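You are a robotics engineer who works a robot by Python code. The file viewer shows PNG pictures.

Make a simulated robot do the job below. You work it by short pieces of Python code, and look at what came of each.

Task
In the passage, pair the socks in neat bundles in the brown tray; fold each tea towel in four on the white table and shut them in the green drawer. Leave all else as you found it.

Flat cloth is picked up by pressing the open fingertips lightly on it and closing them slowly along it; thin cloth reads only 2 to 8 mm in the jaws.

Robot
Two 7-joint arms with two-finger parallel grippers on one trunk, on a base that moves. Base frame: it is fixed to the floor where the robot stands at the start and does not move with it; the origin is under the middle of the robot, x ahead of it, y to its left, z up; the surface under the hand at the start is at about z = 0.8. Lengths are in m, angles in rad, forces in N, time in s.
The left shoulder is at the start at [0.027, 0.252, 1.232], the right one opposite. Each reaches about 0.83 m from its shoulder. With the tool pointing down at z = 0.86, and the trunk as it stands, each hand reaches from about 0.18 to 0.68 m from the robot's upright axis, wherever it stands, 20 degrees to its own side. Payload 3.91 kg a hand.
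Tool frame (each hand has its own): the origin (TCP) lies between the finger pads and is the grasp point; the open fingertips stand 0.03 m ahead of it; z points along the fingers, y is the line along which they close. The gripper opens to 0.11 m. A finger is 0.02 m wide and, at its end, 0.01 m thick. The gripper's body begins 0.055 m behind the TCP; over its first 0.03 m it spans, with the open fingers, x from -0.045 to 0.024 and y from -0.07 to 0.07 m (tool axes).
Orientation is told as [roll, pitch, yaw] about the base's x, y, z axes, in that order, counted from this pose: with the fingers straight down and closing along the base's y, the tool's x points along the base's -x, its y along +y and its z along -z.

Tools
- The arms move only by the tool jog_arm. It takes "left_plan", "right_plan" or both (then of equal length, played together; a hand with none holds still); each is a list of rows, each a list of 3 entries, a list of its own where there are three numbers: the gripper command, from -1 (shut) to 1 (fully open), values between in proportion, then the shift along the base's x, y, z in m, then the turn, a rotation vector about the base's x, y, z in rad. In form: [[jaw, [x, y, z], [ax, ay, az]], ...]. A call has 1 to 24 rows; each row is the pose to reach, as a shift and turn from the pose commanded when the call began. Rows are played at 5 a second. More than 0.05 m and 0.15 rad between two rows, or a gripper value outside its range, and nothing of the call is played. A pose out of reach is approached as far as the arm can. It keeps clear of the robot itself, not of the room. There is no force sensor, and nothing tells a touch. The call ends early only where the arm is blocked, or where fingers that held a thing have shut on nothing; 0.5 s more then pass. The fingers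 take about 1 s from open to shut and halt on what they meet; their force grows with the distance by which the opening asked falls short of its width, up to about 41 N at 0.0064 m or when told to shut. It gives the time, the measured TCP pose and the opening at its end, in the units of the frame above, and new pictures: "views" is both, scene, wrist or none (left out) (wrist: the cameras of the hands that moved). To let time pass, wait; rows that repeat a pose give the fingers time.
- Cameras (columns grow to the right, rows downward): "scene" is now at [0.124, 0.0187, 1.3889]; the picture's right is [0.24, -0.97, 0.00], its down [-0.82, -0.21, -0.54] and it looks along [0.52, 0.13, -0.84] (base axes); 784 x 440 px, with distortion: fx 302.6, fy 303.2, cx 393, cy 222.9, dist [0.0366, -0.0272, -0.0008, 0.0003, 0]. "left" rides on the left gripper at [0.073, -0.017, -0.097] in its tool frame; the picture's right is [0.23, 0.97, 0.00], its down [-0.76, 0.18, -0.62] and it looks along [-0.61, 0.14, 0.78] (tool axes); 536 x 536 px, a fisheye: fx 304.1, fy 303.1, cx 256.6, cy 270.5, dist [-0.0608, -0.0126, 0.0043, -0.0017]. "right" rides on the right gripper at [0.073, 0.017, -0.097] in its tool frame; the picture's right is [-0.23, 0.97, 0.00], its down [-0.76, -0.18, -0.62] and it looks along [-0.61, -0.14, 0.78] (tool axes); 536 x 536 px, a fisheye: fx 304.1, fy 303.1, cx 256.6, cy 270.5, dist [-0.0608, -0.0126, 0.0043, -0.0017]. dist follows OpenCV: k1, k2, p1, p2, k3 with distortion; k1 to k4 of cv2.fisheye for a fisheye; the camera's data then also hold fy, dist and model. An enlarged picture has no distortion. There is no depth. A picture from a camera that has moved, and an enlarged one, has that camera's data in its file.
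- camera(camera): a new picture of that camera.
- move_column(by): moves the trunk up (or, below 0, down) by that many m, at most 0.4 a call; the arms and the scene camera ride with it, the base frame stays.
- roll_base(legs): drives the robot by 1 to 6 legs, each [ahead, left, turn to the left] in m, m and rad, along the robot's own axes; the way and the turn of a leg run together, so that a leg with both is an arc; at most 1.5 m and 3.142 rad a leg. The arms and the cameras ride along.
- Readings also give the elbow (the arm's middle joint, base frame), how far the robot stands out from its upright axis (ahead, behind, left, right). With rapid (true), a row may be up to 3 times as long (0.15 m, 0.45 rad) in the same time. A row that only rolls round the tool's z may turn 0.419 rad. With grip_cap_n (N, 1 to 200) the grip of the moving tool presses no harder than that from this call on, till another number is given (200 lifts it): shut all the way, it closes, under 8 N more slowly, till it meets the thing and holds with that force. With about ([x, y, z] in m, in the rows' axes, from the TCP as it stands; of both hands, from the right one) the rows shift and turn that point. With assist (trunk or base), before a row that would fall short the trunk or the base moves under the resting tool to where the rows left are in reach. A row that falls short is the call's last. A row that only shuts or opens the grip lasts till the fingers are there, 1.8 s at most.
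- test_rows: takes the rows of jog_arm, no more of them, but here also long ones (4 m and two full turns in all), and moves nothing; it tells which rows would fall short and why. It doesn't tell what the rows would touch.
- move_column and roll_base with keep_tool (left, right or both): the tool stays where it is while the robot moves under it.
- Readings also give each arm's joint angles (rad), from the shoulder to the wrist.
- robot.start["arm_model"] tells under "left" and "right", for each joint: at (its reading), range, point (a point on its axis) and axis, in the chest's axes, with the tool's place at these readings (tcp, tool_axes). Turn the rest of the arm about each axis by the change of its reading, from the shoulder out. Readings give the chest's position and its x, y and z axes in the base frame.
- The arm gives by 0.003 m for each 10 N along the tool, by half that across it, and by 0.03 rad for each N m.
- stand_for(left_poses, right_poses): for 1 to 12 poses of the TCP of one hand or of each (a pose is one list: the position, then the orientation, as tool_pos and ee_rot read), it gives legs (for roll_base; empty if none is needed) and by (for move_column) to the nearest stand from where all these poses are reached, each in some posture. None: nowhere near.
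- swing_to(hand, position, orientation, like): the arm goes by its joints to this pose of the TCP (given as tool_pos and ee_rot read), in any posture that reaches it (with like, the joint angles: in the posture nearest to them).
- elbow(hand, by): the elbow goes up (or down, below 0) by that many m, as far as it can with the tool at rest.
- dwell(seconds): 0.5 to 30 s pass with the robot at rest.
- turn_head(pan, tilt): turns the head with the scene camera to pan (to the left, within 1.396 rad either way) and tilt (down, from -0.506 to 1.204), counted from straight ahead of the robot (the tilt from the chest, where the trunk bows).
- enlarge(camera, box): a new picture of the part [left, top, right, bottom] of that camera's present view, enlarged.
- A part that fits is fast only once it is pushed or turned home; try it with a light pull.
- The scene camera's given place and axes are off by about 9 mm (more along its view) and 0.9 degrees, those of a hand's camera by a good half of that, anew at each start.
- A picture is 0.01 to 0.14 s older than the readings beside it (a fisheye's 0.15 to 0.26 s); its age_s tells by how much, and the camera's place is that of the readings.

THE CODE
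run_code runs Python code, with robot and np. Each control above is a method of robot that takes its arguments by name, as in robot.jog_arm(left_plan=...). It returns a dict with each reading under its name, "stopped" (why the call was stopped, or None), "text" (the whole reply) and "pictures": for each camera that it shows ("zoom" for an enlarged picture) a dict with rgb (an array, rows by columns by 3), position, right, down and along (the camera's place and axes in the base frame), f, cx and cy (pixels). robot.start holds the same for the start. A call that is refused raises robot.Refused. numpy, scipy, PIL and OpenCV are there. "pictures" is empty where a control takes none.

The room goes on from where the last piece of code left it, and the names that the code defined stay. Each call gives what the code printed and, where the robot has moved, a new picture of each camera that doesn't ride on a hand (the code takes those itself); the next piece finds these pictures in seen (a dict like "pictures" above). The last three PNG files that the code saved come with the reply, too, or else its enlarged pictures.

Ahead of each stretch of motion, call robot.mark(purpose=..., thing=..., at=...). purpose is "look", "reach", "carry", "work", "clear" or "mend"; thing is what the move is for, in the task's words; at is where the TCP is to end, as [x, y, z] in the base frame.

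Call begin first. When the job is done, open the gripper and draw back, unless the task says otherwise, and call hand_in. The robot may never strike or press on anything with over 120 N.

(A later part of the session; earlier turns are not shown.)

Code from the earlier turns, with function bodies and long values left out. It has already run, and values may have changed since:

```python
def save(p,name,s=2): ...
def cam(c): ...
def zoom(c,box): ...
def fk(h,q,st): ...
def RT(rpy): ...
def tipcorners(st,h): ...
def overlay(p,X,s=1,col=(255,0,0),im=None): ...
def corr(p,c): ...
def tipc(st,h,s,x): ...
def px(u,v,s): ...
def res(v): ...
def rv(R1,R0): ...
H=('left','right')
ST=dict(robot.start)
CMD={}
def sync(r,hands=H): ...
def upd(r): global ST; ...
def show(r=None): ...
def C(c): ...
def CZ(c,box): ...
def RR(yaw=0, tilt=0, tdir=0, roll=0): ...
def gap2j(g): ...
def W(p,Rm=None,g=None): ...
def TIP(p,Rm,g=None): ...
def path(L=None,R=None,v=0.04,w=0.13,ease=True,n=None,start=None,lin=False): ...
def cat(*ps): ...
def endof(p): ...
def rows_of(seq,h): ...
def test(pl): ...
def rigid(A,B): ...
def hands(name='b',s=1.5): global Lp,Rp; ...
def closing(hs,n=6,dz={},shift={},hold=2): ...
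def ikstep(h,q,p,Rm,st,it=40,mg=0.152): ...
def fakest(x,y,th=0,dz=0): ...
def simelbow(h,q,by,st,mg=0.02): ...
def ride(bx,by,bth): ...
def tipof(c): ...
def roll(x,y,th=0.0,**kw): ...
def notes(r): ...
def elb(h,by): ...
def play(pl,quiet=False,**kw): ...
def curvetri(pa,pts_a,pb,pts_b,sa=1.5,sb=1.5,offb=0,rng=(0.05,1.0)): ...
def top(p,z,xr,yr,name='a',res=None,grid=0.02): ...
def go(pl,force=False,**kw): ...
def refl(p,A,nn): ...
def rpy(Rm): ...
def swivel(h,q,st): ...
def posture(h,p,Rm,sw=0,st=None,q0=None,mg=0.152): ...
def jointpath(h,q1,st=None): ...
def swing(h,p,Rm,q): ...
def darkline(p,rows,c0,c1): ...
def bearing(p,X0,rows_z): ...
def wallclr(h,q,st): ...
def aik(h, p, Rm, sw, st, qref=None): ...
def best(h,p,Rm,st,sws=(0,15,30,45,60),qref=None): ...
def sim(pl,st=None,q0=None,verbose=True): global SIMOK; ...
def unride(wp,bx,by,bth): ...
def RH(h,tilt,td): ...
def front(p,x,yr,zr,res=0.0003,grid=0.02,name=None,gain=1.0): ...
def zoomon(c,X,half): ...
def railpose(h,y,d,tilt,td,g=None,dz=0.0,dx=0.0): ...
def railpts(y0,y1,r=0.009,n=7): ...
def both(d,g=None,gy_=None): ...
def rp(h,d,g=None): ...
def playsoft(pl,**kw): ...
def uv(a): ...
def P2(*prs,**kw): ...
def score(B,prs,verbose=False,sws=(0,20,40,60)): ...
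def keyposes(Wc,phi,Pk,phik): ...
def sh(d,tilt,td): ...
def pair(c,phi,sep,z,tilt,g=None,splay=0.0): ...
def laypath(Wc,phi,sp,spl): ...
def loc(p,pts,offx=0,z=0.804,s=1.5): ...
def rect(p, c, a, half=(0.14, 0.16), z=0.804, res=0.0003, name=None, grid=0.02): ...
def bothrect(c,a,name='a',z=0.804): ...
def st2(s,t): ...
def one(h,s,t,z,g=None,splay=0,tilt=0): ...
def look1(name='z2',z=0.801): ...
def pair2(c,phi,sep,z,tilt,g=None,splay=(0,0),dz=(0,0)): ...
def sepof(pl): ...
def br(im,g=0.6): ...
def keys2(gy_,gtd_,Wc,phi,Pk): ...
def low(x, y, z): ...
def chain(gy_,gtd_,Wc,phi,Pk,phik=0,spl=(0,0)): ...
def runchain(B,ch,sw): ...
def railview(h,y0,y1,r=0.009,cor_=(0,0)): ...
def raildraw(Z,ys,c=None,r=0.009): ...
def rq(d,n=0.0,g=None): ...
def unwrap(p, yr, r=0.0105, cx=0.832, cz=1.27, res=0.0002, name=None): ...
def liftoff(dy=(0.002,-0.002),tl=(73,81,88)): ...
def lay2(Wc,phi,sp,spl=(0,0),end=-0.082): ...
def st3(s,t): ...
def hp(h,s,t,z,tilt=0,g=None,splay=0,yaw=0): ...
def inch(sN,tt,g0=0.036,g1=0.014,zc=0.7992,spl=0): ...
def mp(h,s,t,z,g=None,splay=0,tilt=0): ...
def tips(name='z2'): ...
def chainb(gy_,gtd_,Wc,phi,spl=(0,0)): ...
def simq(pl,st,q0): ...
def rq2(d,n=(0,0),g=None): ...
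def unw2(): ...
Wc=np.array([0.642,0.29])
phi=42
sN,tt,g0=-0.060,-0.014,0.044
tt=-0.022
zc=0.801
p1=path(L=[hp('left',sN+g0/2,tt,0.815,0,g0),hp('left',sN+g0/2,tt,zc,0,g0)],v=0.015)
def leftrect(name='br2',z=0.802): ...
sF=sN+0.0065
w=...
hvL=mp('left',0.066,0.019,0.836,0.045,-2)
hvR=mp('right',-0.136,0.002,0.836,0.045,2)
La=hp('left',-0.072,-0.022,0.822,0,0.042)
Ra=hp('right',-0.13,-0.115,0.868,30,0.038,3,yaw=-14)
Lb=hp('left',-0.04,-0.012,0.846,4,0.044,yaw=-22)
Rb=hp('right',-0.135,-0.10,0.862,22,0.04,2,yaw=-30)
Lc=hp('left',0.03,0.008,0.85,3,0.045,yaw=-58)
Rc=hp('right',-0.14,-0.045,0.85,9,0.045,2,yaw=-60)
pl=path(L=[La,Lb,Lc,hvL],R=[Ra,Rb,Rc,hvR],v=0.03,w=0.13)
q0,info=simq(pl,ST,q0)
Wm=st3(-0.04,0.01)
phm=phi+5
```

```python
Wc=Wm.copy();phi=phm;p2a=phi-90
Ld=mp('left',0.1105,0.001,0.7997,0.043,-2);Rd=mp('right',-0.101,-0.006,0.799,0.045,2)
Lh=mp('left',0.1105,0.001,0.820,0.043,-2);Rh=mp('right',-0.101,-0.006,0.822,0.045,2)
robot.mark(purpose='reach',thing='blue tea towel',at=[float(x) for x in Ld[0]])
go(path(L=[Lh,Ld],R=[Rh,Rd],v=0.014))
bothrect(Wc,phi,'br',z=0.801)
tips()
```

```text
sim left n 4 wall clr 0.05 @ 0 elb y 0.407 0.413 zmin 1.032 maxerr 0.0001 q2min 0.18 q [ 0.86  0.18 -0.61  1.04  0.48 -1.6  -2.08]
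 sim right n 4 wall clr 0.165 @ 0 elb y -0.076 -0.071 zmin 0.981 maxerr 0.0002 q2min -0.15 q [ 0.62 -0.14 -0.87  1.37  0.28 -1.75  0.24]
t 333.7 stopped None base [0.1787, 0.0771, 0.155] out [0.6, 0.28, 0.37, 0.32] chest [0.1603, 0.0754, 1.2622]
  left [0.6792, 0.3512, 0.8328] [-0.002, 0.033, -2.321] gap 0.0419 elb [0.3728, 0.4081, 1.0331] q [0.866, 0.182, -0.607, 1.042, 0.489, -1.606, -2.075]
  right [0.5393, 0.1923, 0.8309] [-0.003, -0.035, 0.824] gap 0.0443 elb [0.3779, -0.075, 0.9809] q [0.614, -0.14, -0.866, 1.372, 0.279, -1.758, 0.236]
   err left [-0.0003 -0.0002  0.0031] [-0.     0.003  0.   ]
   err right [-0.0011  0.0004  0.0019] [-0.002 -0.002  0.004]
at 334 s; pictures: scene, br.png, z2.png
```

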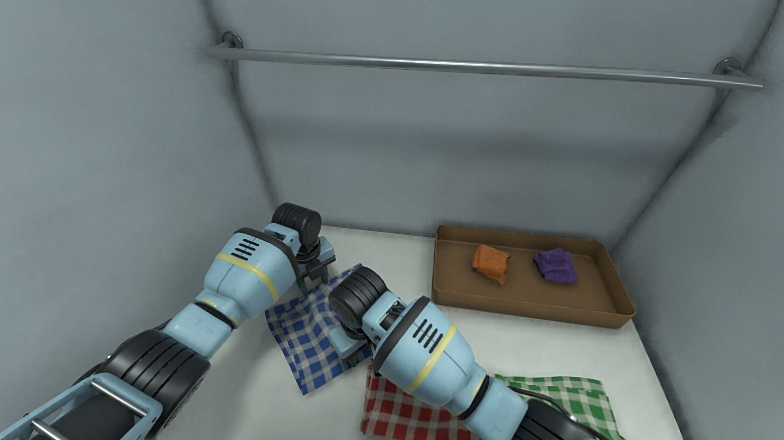

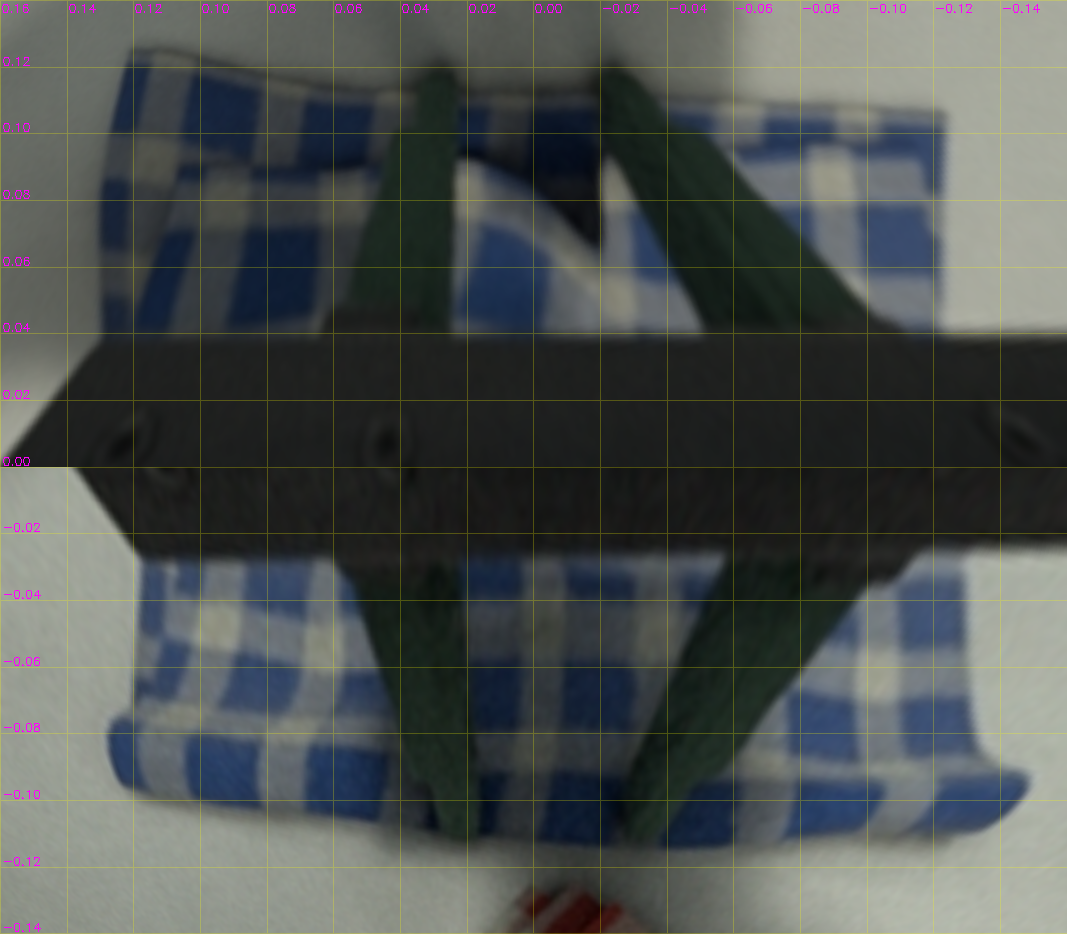

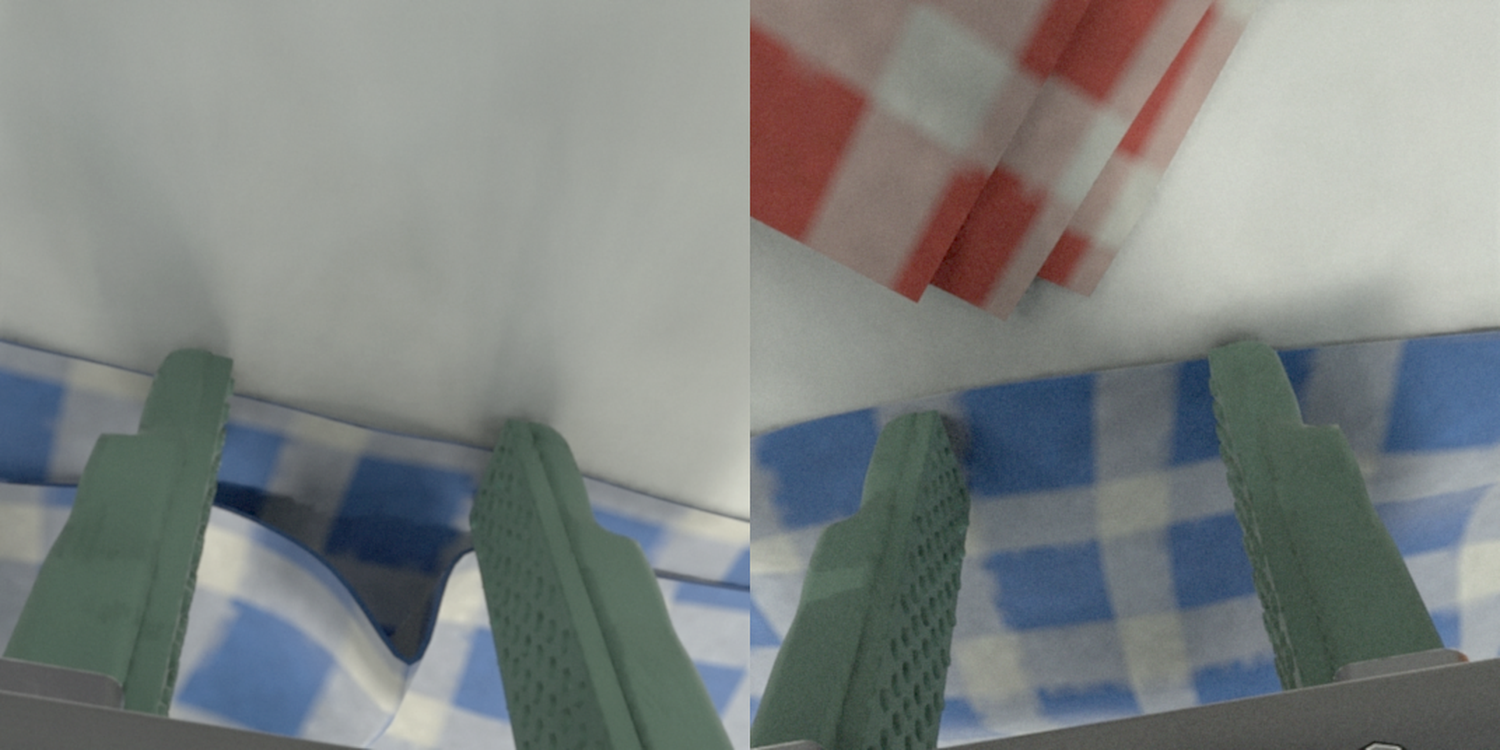

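```python
robot.mark(purpose='work',thing='blue tea towel',at=[float(x) for x in CMD['left'][0]])
pl=closing(H,n=7,dz={'left':0.0005,'right':0.0})
pl={h:s[1:] for h,s in pl.items()}
playsoft(pl)
bothrect(Wc,phi,'br',z=0.801)
tips()
```

```text
t 341.2 stopped None base [0.1787, 0.0771, 0.155] out [0.6, 0.28, 0.37, 0.31] chest [0.1607, 0.0755, 1.2621]
  left [0.6791, 0.3508, 0.8329] [0.005, 0.037, -2.319] gap 0.0022 elb [0.3719, 0.4089, 1.0321] q [0.86, 0.185, -0.606, 1.056, 0.489, -1.604, -2.07]
  right [0.5393, 0.1921, 0.8309] [0.004, -0.04, 0.824] gap 0.0088 elb [0.3781, -0.076, 0.98] q [0.613, -0.138, -0.864, 1.379, 0.283, -1.756, 0.234]
   err left [-0.0004 -0.0006  0.0027] [-0.002 -0.005  0.002]
   err right [-0.0011  0.0002  0.0019] [ 0.006 -0.001  0.004]
at 341 s; pictures: scene, br.png, z2.png
```

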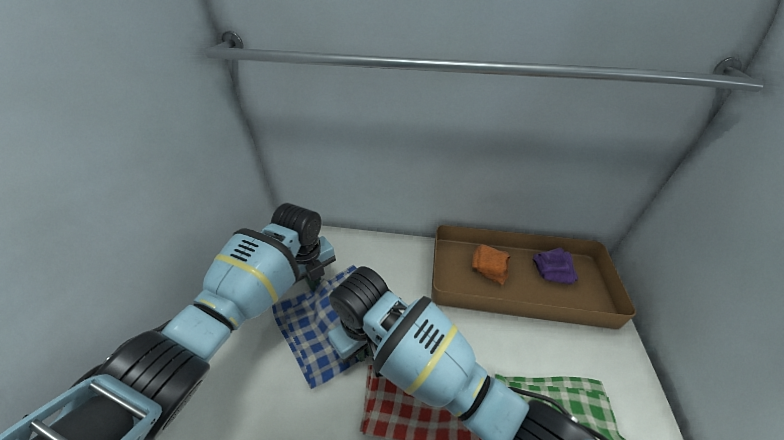

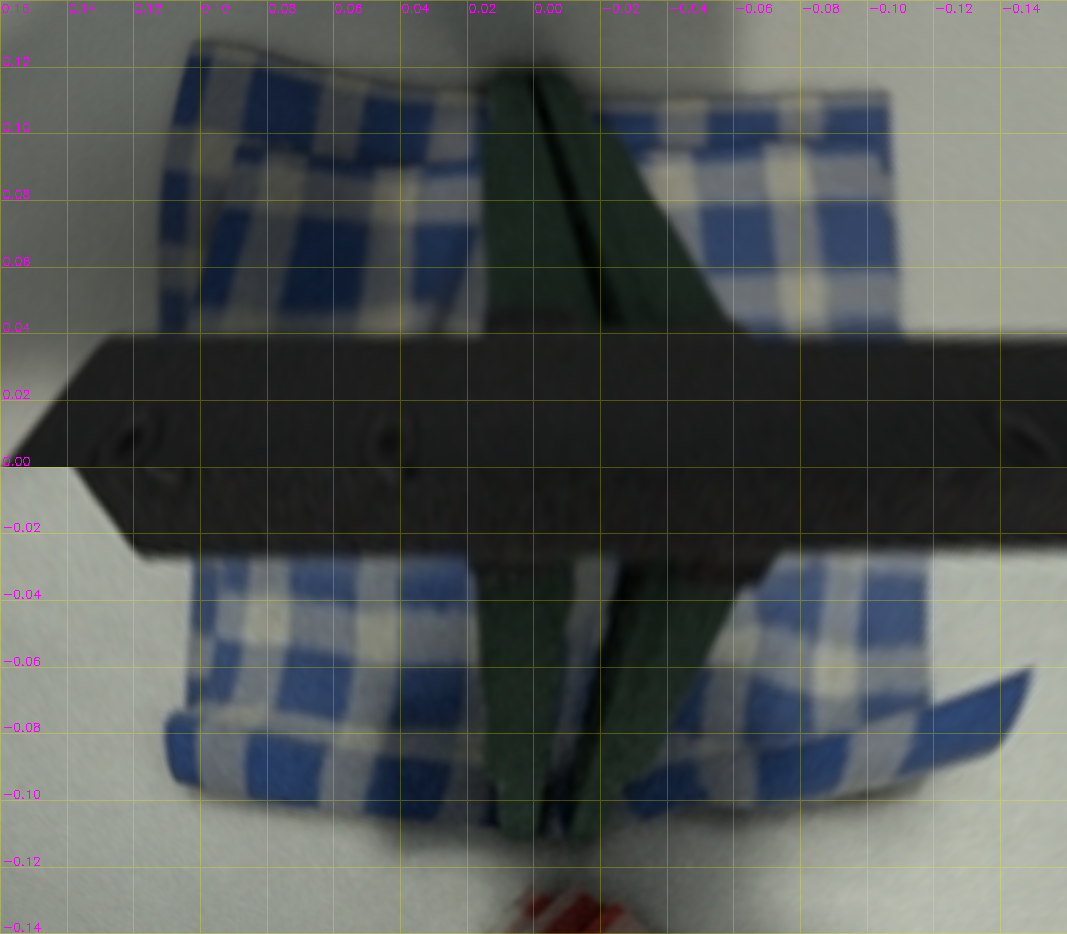

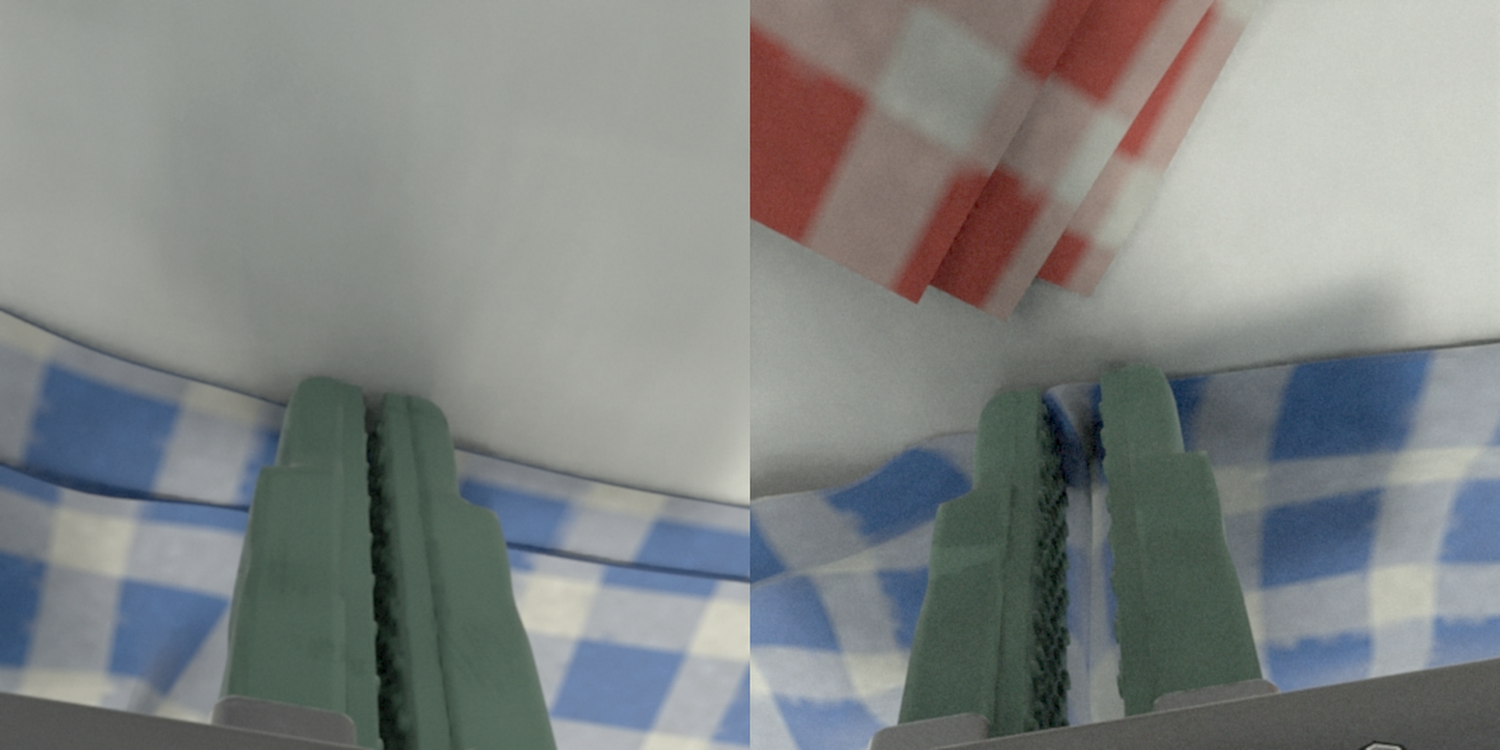

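```python
tl,tr=tipof(CMD['left']),tipof(CMD['right'])
c0=(tl+tr)[:2]/2;phs=np.degrees(np.arctan2(*(tl-tr)[1::-1]))-90;sp_=np.linalg.norm((tl-tr)[:2])-0.002
print(c0,phs,sp_)
Pk=np.array([0.425,0.315]);B2=(0.03,0.095,0.12);spk=(-7,0)
k3w=pair2(Pk+[0.14,0.0],0,sp_,0.926,38,None,spk)
k3={h:unride(k3w[h],*B2) for h in H};print(tipof(k3['left']),tipof(k3['right']))
k1=pair2(c0+[0.008,0.0],phs+2,sp_,0.86,13,None,(-2,1))
k2=pair2(c0+[0.045,0.012],phs+16,sp_,0.924,27,None,(-4,0))
pA=P2(k1,k2,k3,v=0.022,w=0.1)
q0={h:np.array(ST[h+'_joint angles']) for h in H}
q1,info=simq(pA,ST,q0);print('L',*info['left'],' R',*info['right']);print(sepof(pA))
s2=fakest(*B2);print([round(wallclr(h,q1[h],s2),3) for h in H],fk('left',q1['left'],s2)[2][3])
def laypk(Pk,sp_,spk,ph=0):
    u=uv(ph)
    return [pair2(Pk+0.094*u,ph,sp_,0.909,38,None,spk),pair2(Pk+0.054*u,ph,sp_,0.868,38,None,spk),pair2(Pk+0.022*u,ph,sp_,0.829,38,None,spk),pair2(Pk,ph,sp_,0.812,38,None,spk)]
pB=P2(*laypk(Pk,sp_,spk),v=0.017,start={h:(*k3w[h][:2],-1) for h in H})
q2,info=simq(pB,s2,q1);print('L',*info['left'],' R',*info['right'])
```

```text
[0.6107 0.2724] -41.104377741385235 0.20961580753809478
[0.702  0.4204 0.926 ] [0.7093 0.2109 0.926 ]
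L clr 0.011 elb 0.011 err 0.0002 q4 1.12-1.73 q6 -1.62 body 0.40 sw 22  R clr 0.166 elb 0.229 err 0.0001 q4 1.33-1.47 q6 -1.86 body 0.00 sw 78
[0.2109 0.21   0.2096 0.2097 0.2096 0.2096 0.2096 0.2091 0.2084 0.208
 0.208  0.2088 0.2096]
[np.float64(0.017), np.float64(0.182)] [0.1511 0.4457 0.978 ]
L clr 0.007 elb 0.007 err 0.0001 q4 1.77-1.98 q6 -1.45 body 0.40 sw 26  R clr 0.182 elb 0.229 err 0.0001 q4 1.36-1.50 q6 -1.53 body 0.24 sw 73
at 341 s; pictures: none, as the robot has not moved
```

```python
q=np.array(ST['left_joint angles']);print(swivel('left',q,ST),fk('left',q,ST)[2][3])
for sw in (20,10,0):
    q,e,m=aik('left',CMD['left'][0],CMD['left'][1],sw,ST,q)
    qa,ia=simq({'left':pA['left']},ST,{'left':q});qb,ib=simq({'left':pB['left']},s2,qa)
    print(sw,fk('left',q,ST)[2][3].round(3),q.round(2),'\n  ',*ia['left'],'\n  ',*ib['left'])
```

```text
32.789199758364695 [0.3713 0.4089 1.0316]
20 [0.368 0.381 1.021] [ 0.81  0.09 -0.4   1.04  0.29 -1.64 -2.18] 
   clr 0.029 elb 0.059 err 0.0002 q4 1.12-1.73 q6 -1.69 body 0.20 sw 7 
   clr 0.027 elb 0.073 err 0.0001 q4 1.77-1.98 q6 -1.47 body 0.20 sw 9
10 [0.367 0.359 1.015] [ 0.79  0.01 -0.25  1.04  0.13 -1.66 -2.27] 
   clr 0.029 elb 0.096 err 0.0002 q4 1.12-1.73 q6 -1.73 body 0.06 sw -5 
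   clr 0.027 elb 0.118 err 0.0001 q4 1.77-1.98 q6 -1.46 body 0.06 sw -3
0 [0.367 0.336 1.013] [ 0.77 -0.07 -0.1   1.04 -0.02 -1.67 -2.36] 
   clr 0.029 elb 0.126 err 0.0002 q4 1.12-1.73 q6 -1.75 body -0.07 sw -15 
   clr 0.027 elb 0.160 err 0.0001 q4 1.77-1.98 q6 -1.44 body -0.10 sw -15
at 341 s; pictures: none, as the robot has not moved
```

```python
robot.mark(purpose='work',thing='blue tea towel',at=[float(x) for x in k3['left'][0]])
elb('left',-0.016)
print(swivel('left',np.array(ST['left_joint angles']),ST))
p1={h:s[:3] for h,s in pA.items()}
go(p1)
hands('h')
```

```text
elbow left [0.3672, 0.378, 1.0189] [0.805, 0.079, -0.38, 1.051, 0.271, -1.651, -2.19] out [0.6, 0.28, 0.33, 0.32]
18.56217701805675
 sim left n 3 wall clr 0.069 @ 2 elb y 0.382 0.394 zmin 1.003 maxerr 0.0 q2min 0.09 q [ 0.72  0.13 -0.27  1.33  0.35 -1.69 -2.15]
 sim right n 3 wall clr 0.165 @ 0 elb y -0.082 -0.072 zmin 0.985 maxerr 0.0 q2min -0.15 q [ 0.9  -0.07 -1.21  1.43  0.51 -1.85  0.49]
t 343.8 stopped None base [0.1787, 0.0771, 0.155] out [0.58, 0.28, 0.34, 0.32] chest [0.1612, 0.0755, 1.2619]
  left [0.6777, 0.356, 0.8845] [0.204, 0.033, -2.251] gap 0.002 elb [0.3441, 0.3898, 1.0008] q [0.717, 0.115, -0.255, 1.342, 0.339, -1.707, -2.161]
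  right [0.5451, 0.1947, 0.8852] [-0.209, -0.022, 0.886] gap 0.0086 elb [0.397, -0.06, 0.998] q [0.705, -0.171, -0.965, 1.449, 0.182, -1.941, 0.257]
   err left [-0.0012 -0.0004  0.0001] [0.    0.003 0.001]
   err right [-0.0009 -0.0002  0.0009] [ 0.    -0.004  0.   ]
at 344 s; pictures: scene, h.png
```

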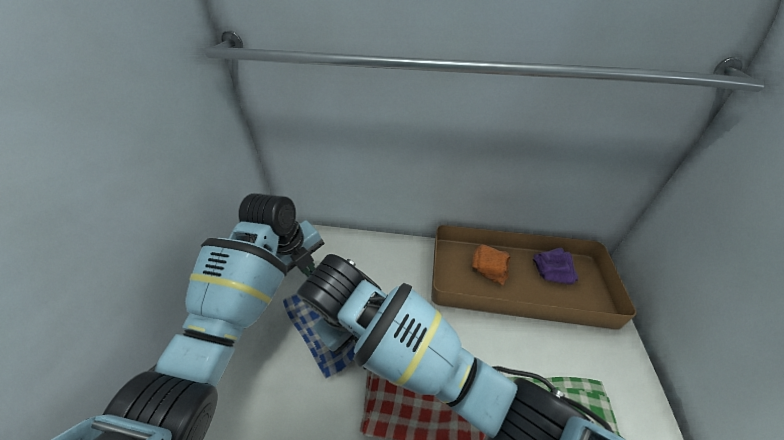

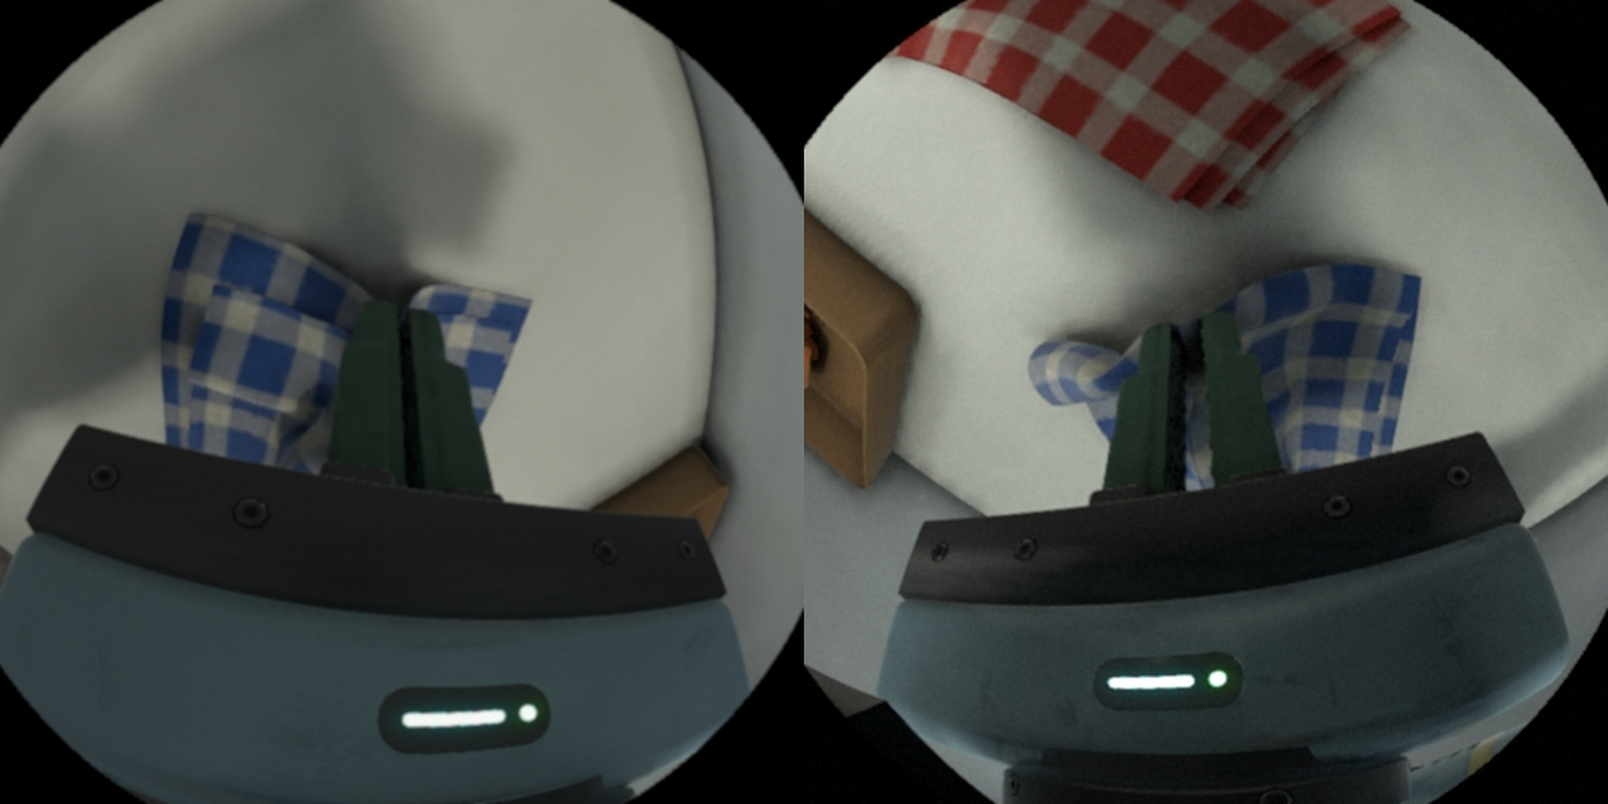

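```python
p2={h:s[3:] for h,s in pA.items()}
q0={h:np.array(ST[h+'_joint angles']) for h in H}
q1,info=simq(p2,ST,q0);print('L',*info['left'],' R',*info['right'])
go(p2)
hands('h')
Zr=CZ('right',[215,120,420,330]);Zl=CZ('left',[120,110,320,320])
save(br(np.hstack([Zl['rgb'],Zr['rgb']])),'z2',1.5)
Z=CZ('scene',[200,170,430,350]);save(Z,'zs',1.3)
```

```text
L clr 0.029 elb 0.068 err 0.0002 q4 1.42-1.73 q6 -1.71 body 0.17 sw 4  R clr 0.166 elb 0.229 err 0.0001 q4 1.33-1.47 q6 -1.86 body 0.19 sw 78
 sim left n 10 wall clr 0.029 @ 8 elb y 0.364 0.395 zmin 0.963 maxerr 0.0002 q2min 0.04 q [ 0.52  0.04 -0.06  1.73 -0.02 -1.45 -1.6 ]
 sim right n 10 wall clr 0.166 @ 0 elb y -0.095 -0.077 zmin 1.062 maxerr 0.0001 q2min -0.05 q [ 1.34  0.01 -1.59  1.33  0.56 -1.42 -0.02]
t 346.4 stopped None base [0.1787, 0.0771, 0.155] out [0.58, 0.28, 0.35, 0.31] chest [0.1616, 0.0758, 1.2616]
  left [0.6827, 0.4165, 0.9496] [0.669, 0.096, -1.464] gap 0.0022 elb [0.2912, 0.3661, 0.9621] q [0.513, 0.051, -0.061, 1.742, -0.014, -1.454, -1.595]
  right [0.6903, 0.2101, 0.95] [-0.662, -0.002, 1.602] gap 0.0022 elb [0.482, -0.087, 1.0679] q [1.051, -0.042, -1.192, 1.335, 0.201, -1.546, -0.311]
   err left [-0.0011  0.0004  0.0001] [ 0.    -0.002 -0.004]
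   err right [-0.0006 -0.0002  0.0004] [ 0.002  0.001 -0.004]
at 348 s; pictures: scene, h.png, z2.png, zs.png
```

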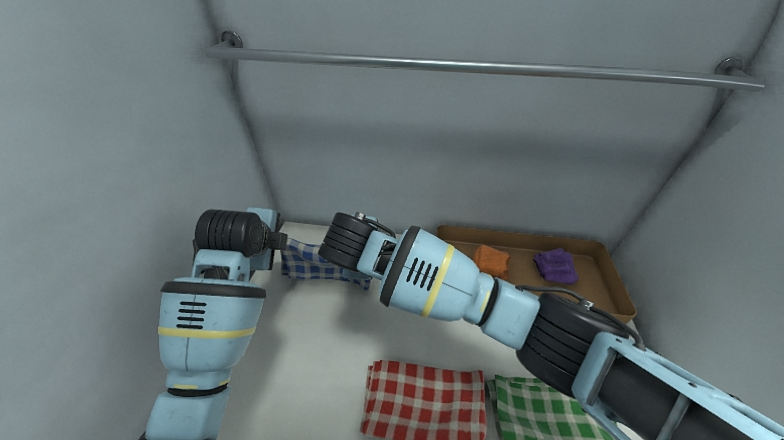

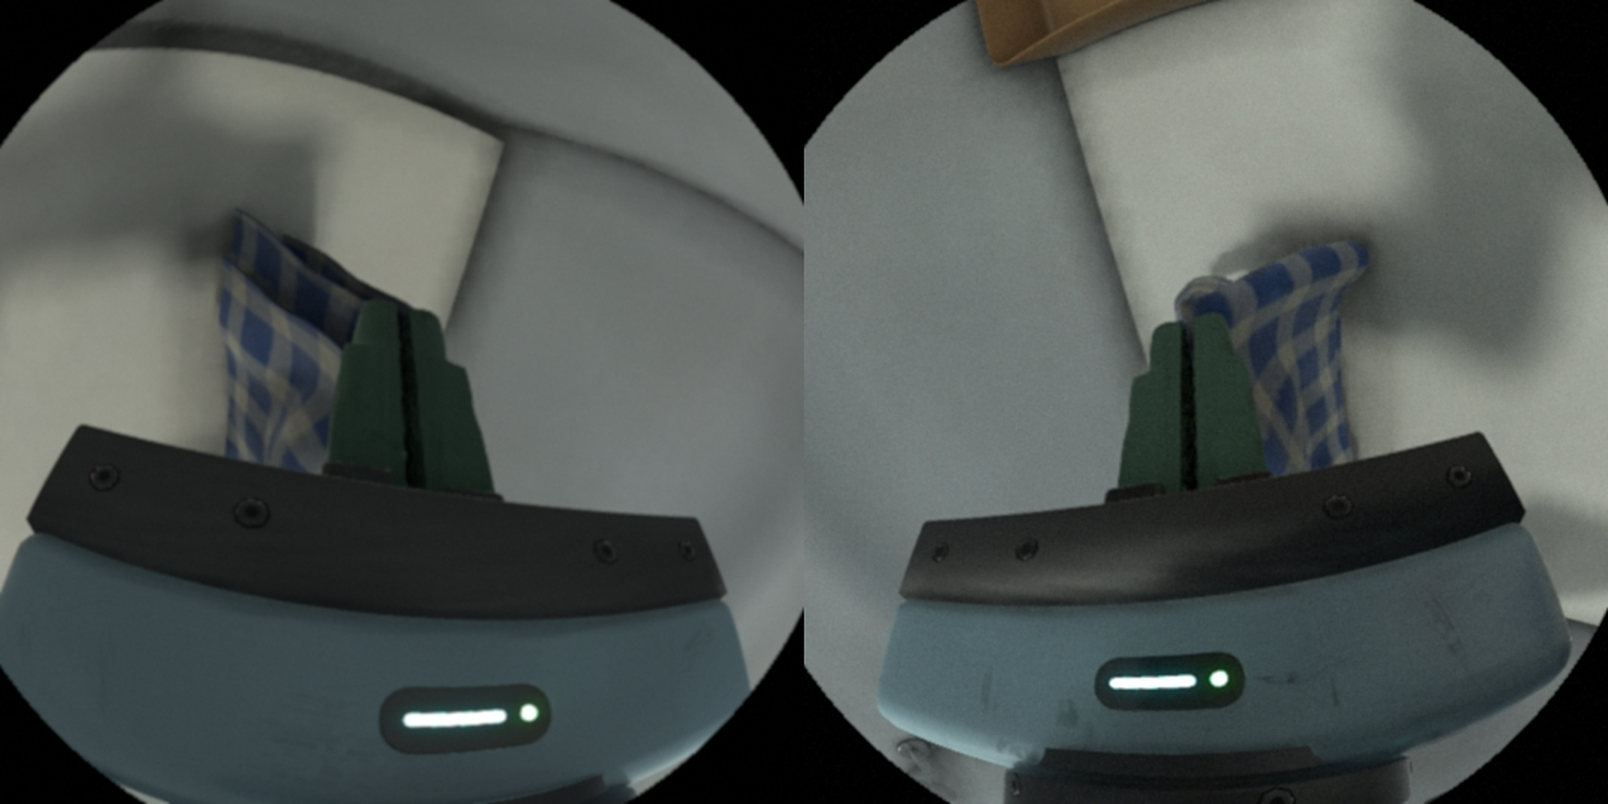

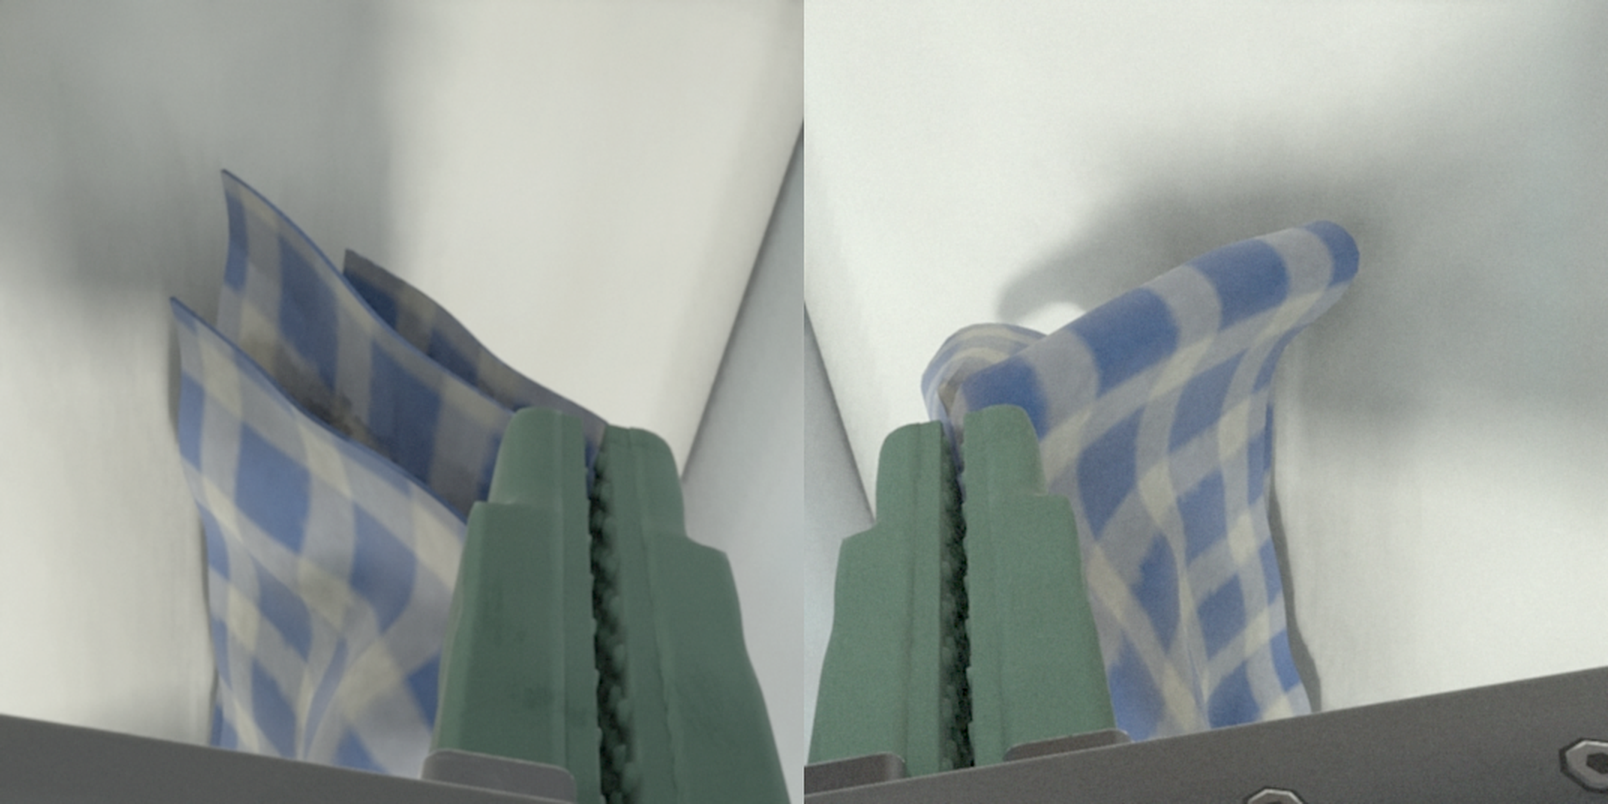

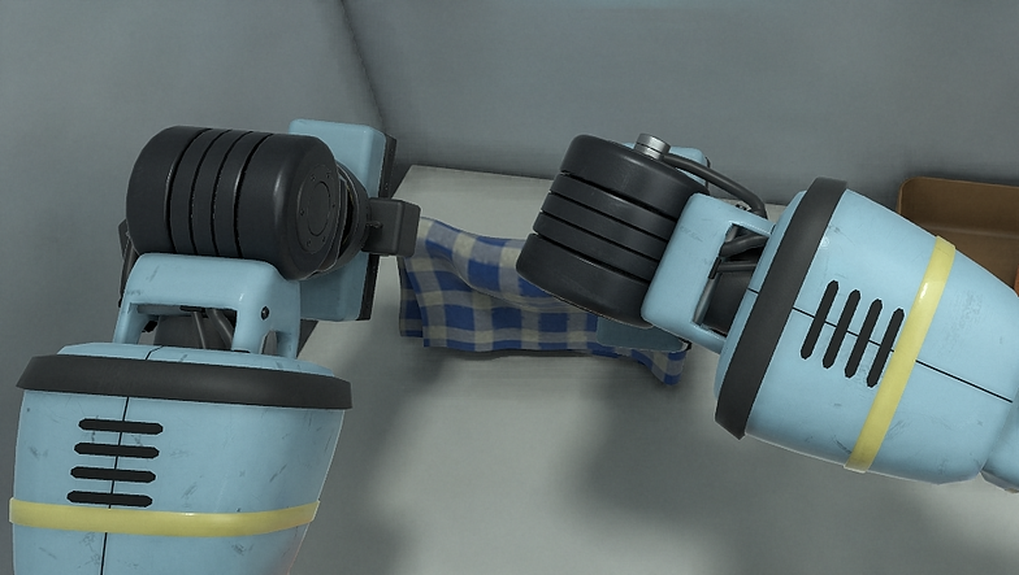

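```python
Z=CZ('scene',[272,228,382,298]);save(br(Z['rgb'],0.6),'zs',1.6)
Zl=CZ('left',[130,150,290,330]);Zr=CZ('right',[230,150,390,330]);save(br(np.hstack([Zl['rgb'],Zr['rgb']]),0.55),'z2',1.5)
```

```text
at 348 s; pictures: zs.png, z2.png
```

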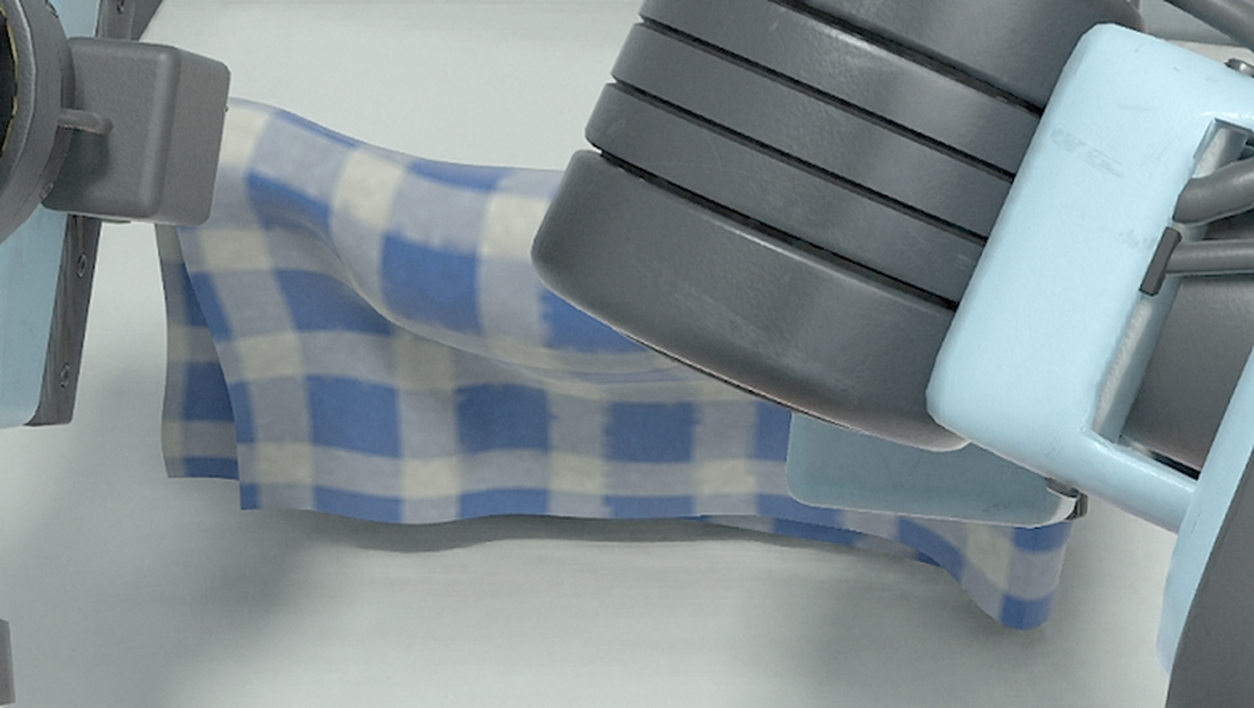

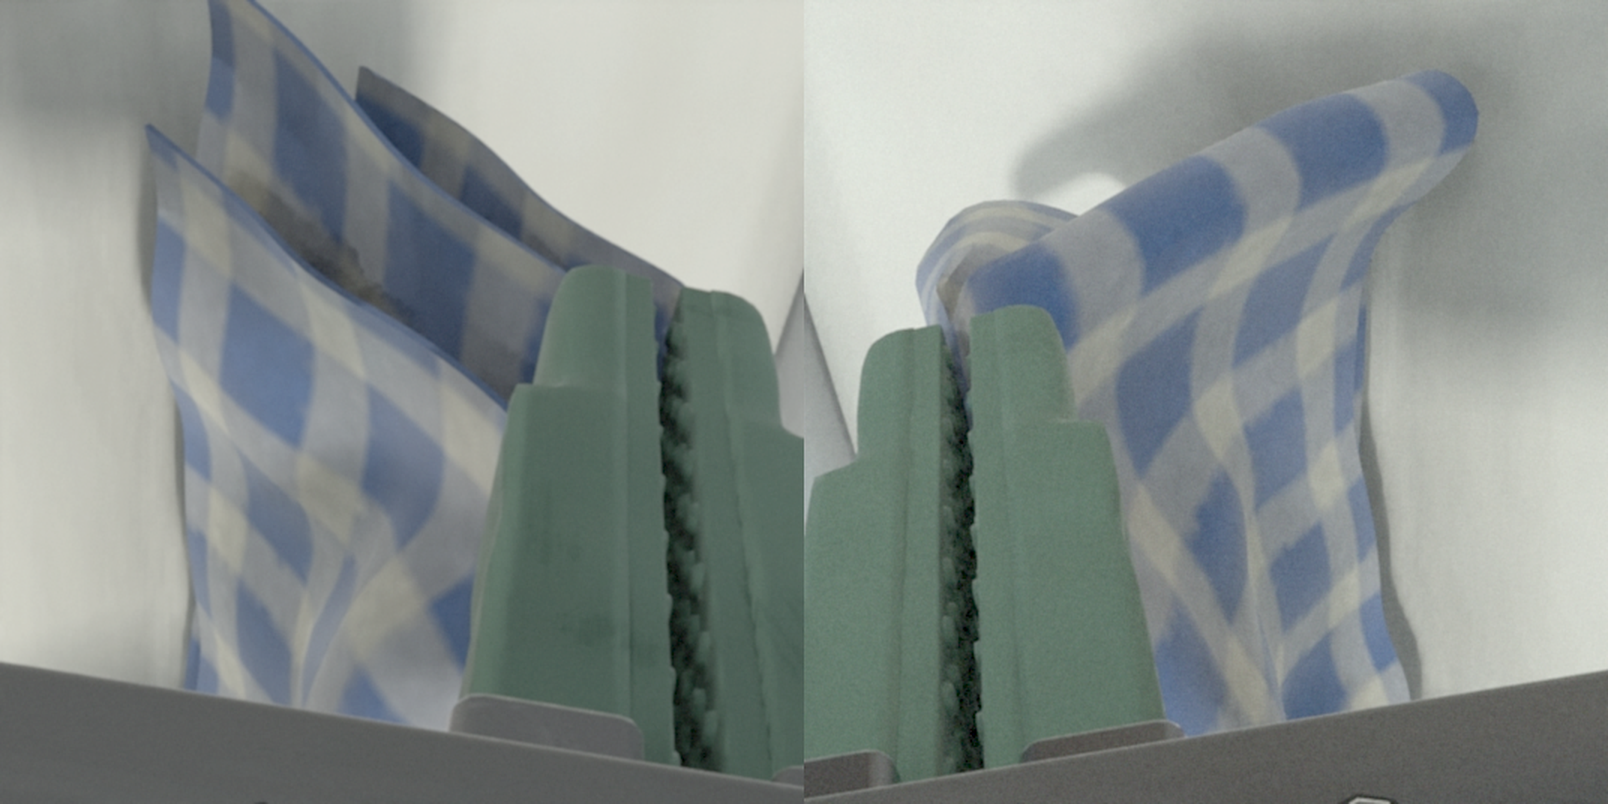

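```python
robot.mark(purpose='work',thing='blue tea towel',at=[float(x) for x in laypk(Pk,sp_,spk)[-1]['left'][0]])
r=roll(*B2)
sp_=0.2122
pB=P2(*laypk(Pk,sp_,spk),v=0.017)
q0={h:np.array(ST[h+'_joint angles']) for h in H}
q1,info=simq(pB,ST,q0);print('L',*info['left'],' R',*info['right']);print(sepof(pB))
go(pB)
hands('h')
Z=CZ('scene',[220,260,440,410]);save(Z,'zs',1.3)
```

```text
t 349.8 stopped None base [0.026, 0.0954, 0.118] out [0.58, 0.28, 0.35, 0.31] chest [0.0117, 0.0934, 1.2615]
  left [0.5458, 0.4128, 0.9491] [0.668, 0.096, -1.506] gap 0.0022 elb [0.152, 0.379, 0.9621] q [0.513, 0.051, -0.063, 1.742, -0.014, -1.454, -1.595]
  right [0.545, 0.207, 0.9498] [-0.663, 0.0, 1.566] gap 0.0022 elb [0.3241, -0.0819, 1.0679] q [1.051, -0.042, -1.194, 1.337, 0.201, -1.545, -0.312]
L clr 0.025 elb 0.083 err 0.0001 q4 1.78-1.98 q6 -1.47 body 0.18 sw 7  R clr 0.181 elb 0.226 err 0.0001 q4 1.37-1.50 q6 -1.62 body 0.17 sw 45
[0.2101 0.2114 0.2121 0.2122 0.2122 0.2122 0.2122 0.2122 0.2122 0.2122
 0.2122 0.2122]
 sim left n 12 wall clr 0.025 @ 8 elb y 0.373 0.38 zmin 0.926 maxerr 0.0001 q2min 0.06 q [ 0.    0.09 -0.02  1.98 -0.   -1.19 -1.58]
 sim right n 12 wall clr 0.181 @ 0 elb y -0.098 -0.083 zmin 0.996 maxerr 0.0001 q2min -0.04 q [ 0.77 -0.01 -1.42  1.5  -0.03 -1.58 -0.06]
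t 353.4 stopped None base [0.0258, 0.0954, 0.118] out [0.44, 0.28, 0.37, 0.31] chest [0.0114, 0.0935, 1.2611]
  left [0.4067, 0.4176, 0.8368] [0.666, 0.1, -1.492] gap 0.0022 elb [-0.011, 0.3738, 0.9261] q [0.009, 0.089, -0.023, 1.986, -0.009, -1.196, -1.58]
  right [0.4056, 0.209, 0.8367] [-0.665, -0.002, 1.572] gap 0.0022 elb [0.2562, -0.0981, 0.9929] q [0.764, -0.01, -1.405, 1.51, -0.04, -1.583, -0.072]
   err left [0.     0.0002 0.0013] [0.004 0.001 0.003]
   err right [-0.0009  0.0001  0.0011] [ 0.002 -0.002  0.001]
at 354 s; pictures: scene, h.png, zs.png
```

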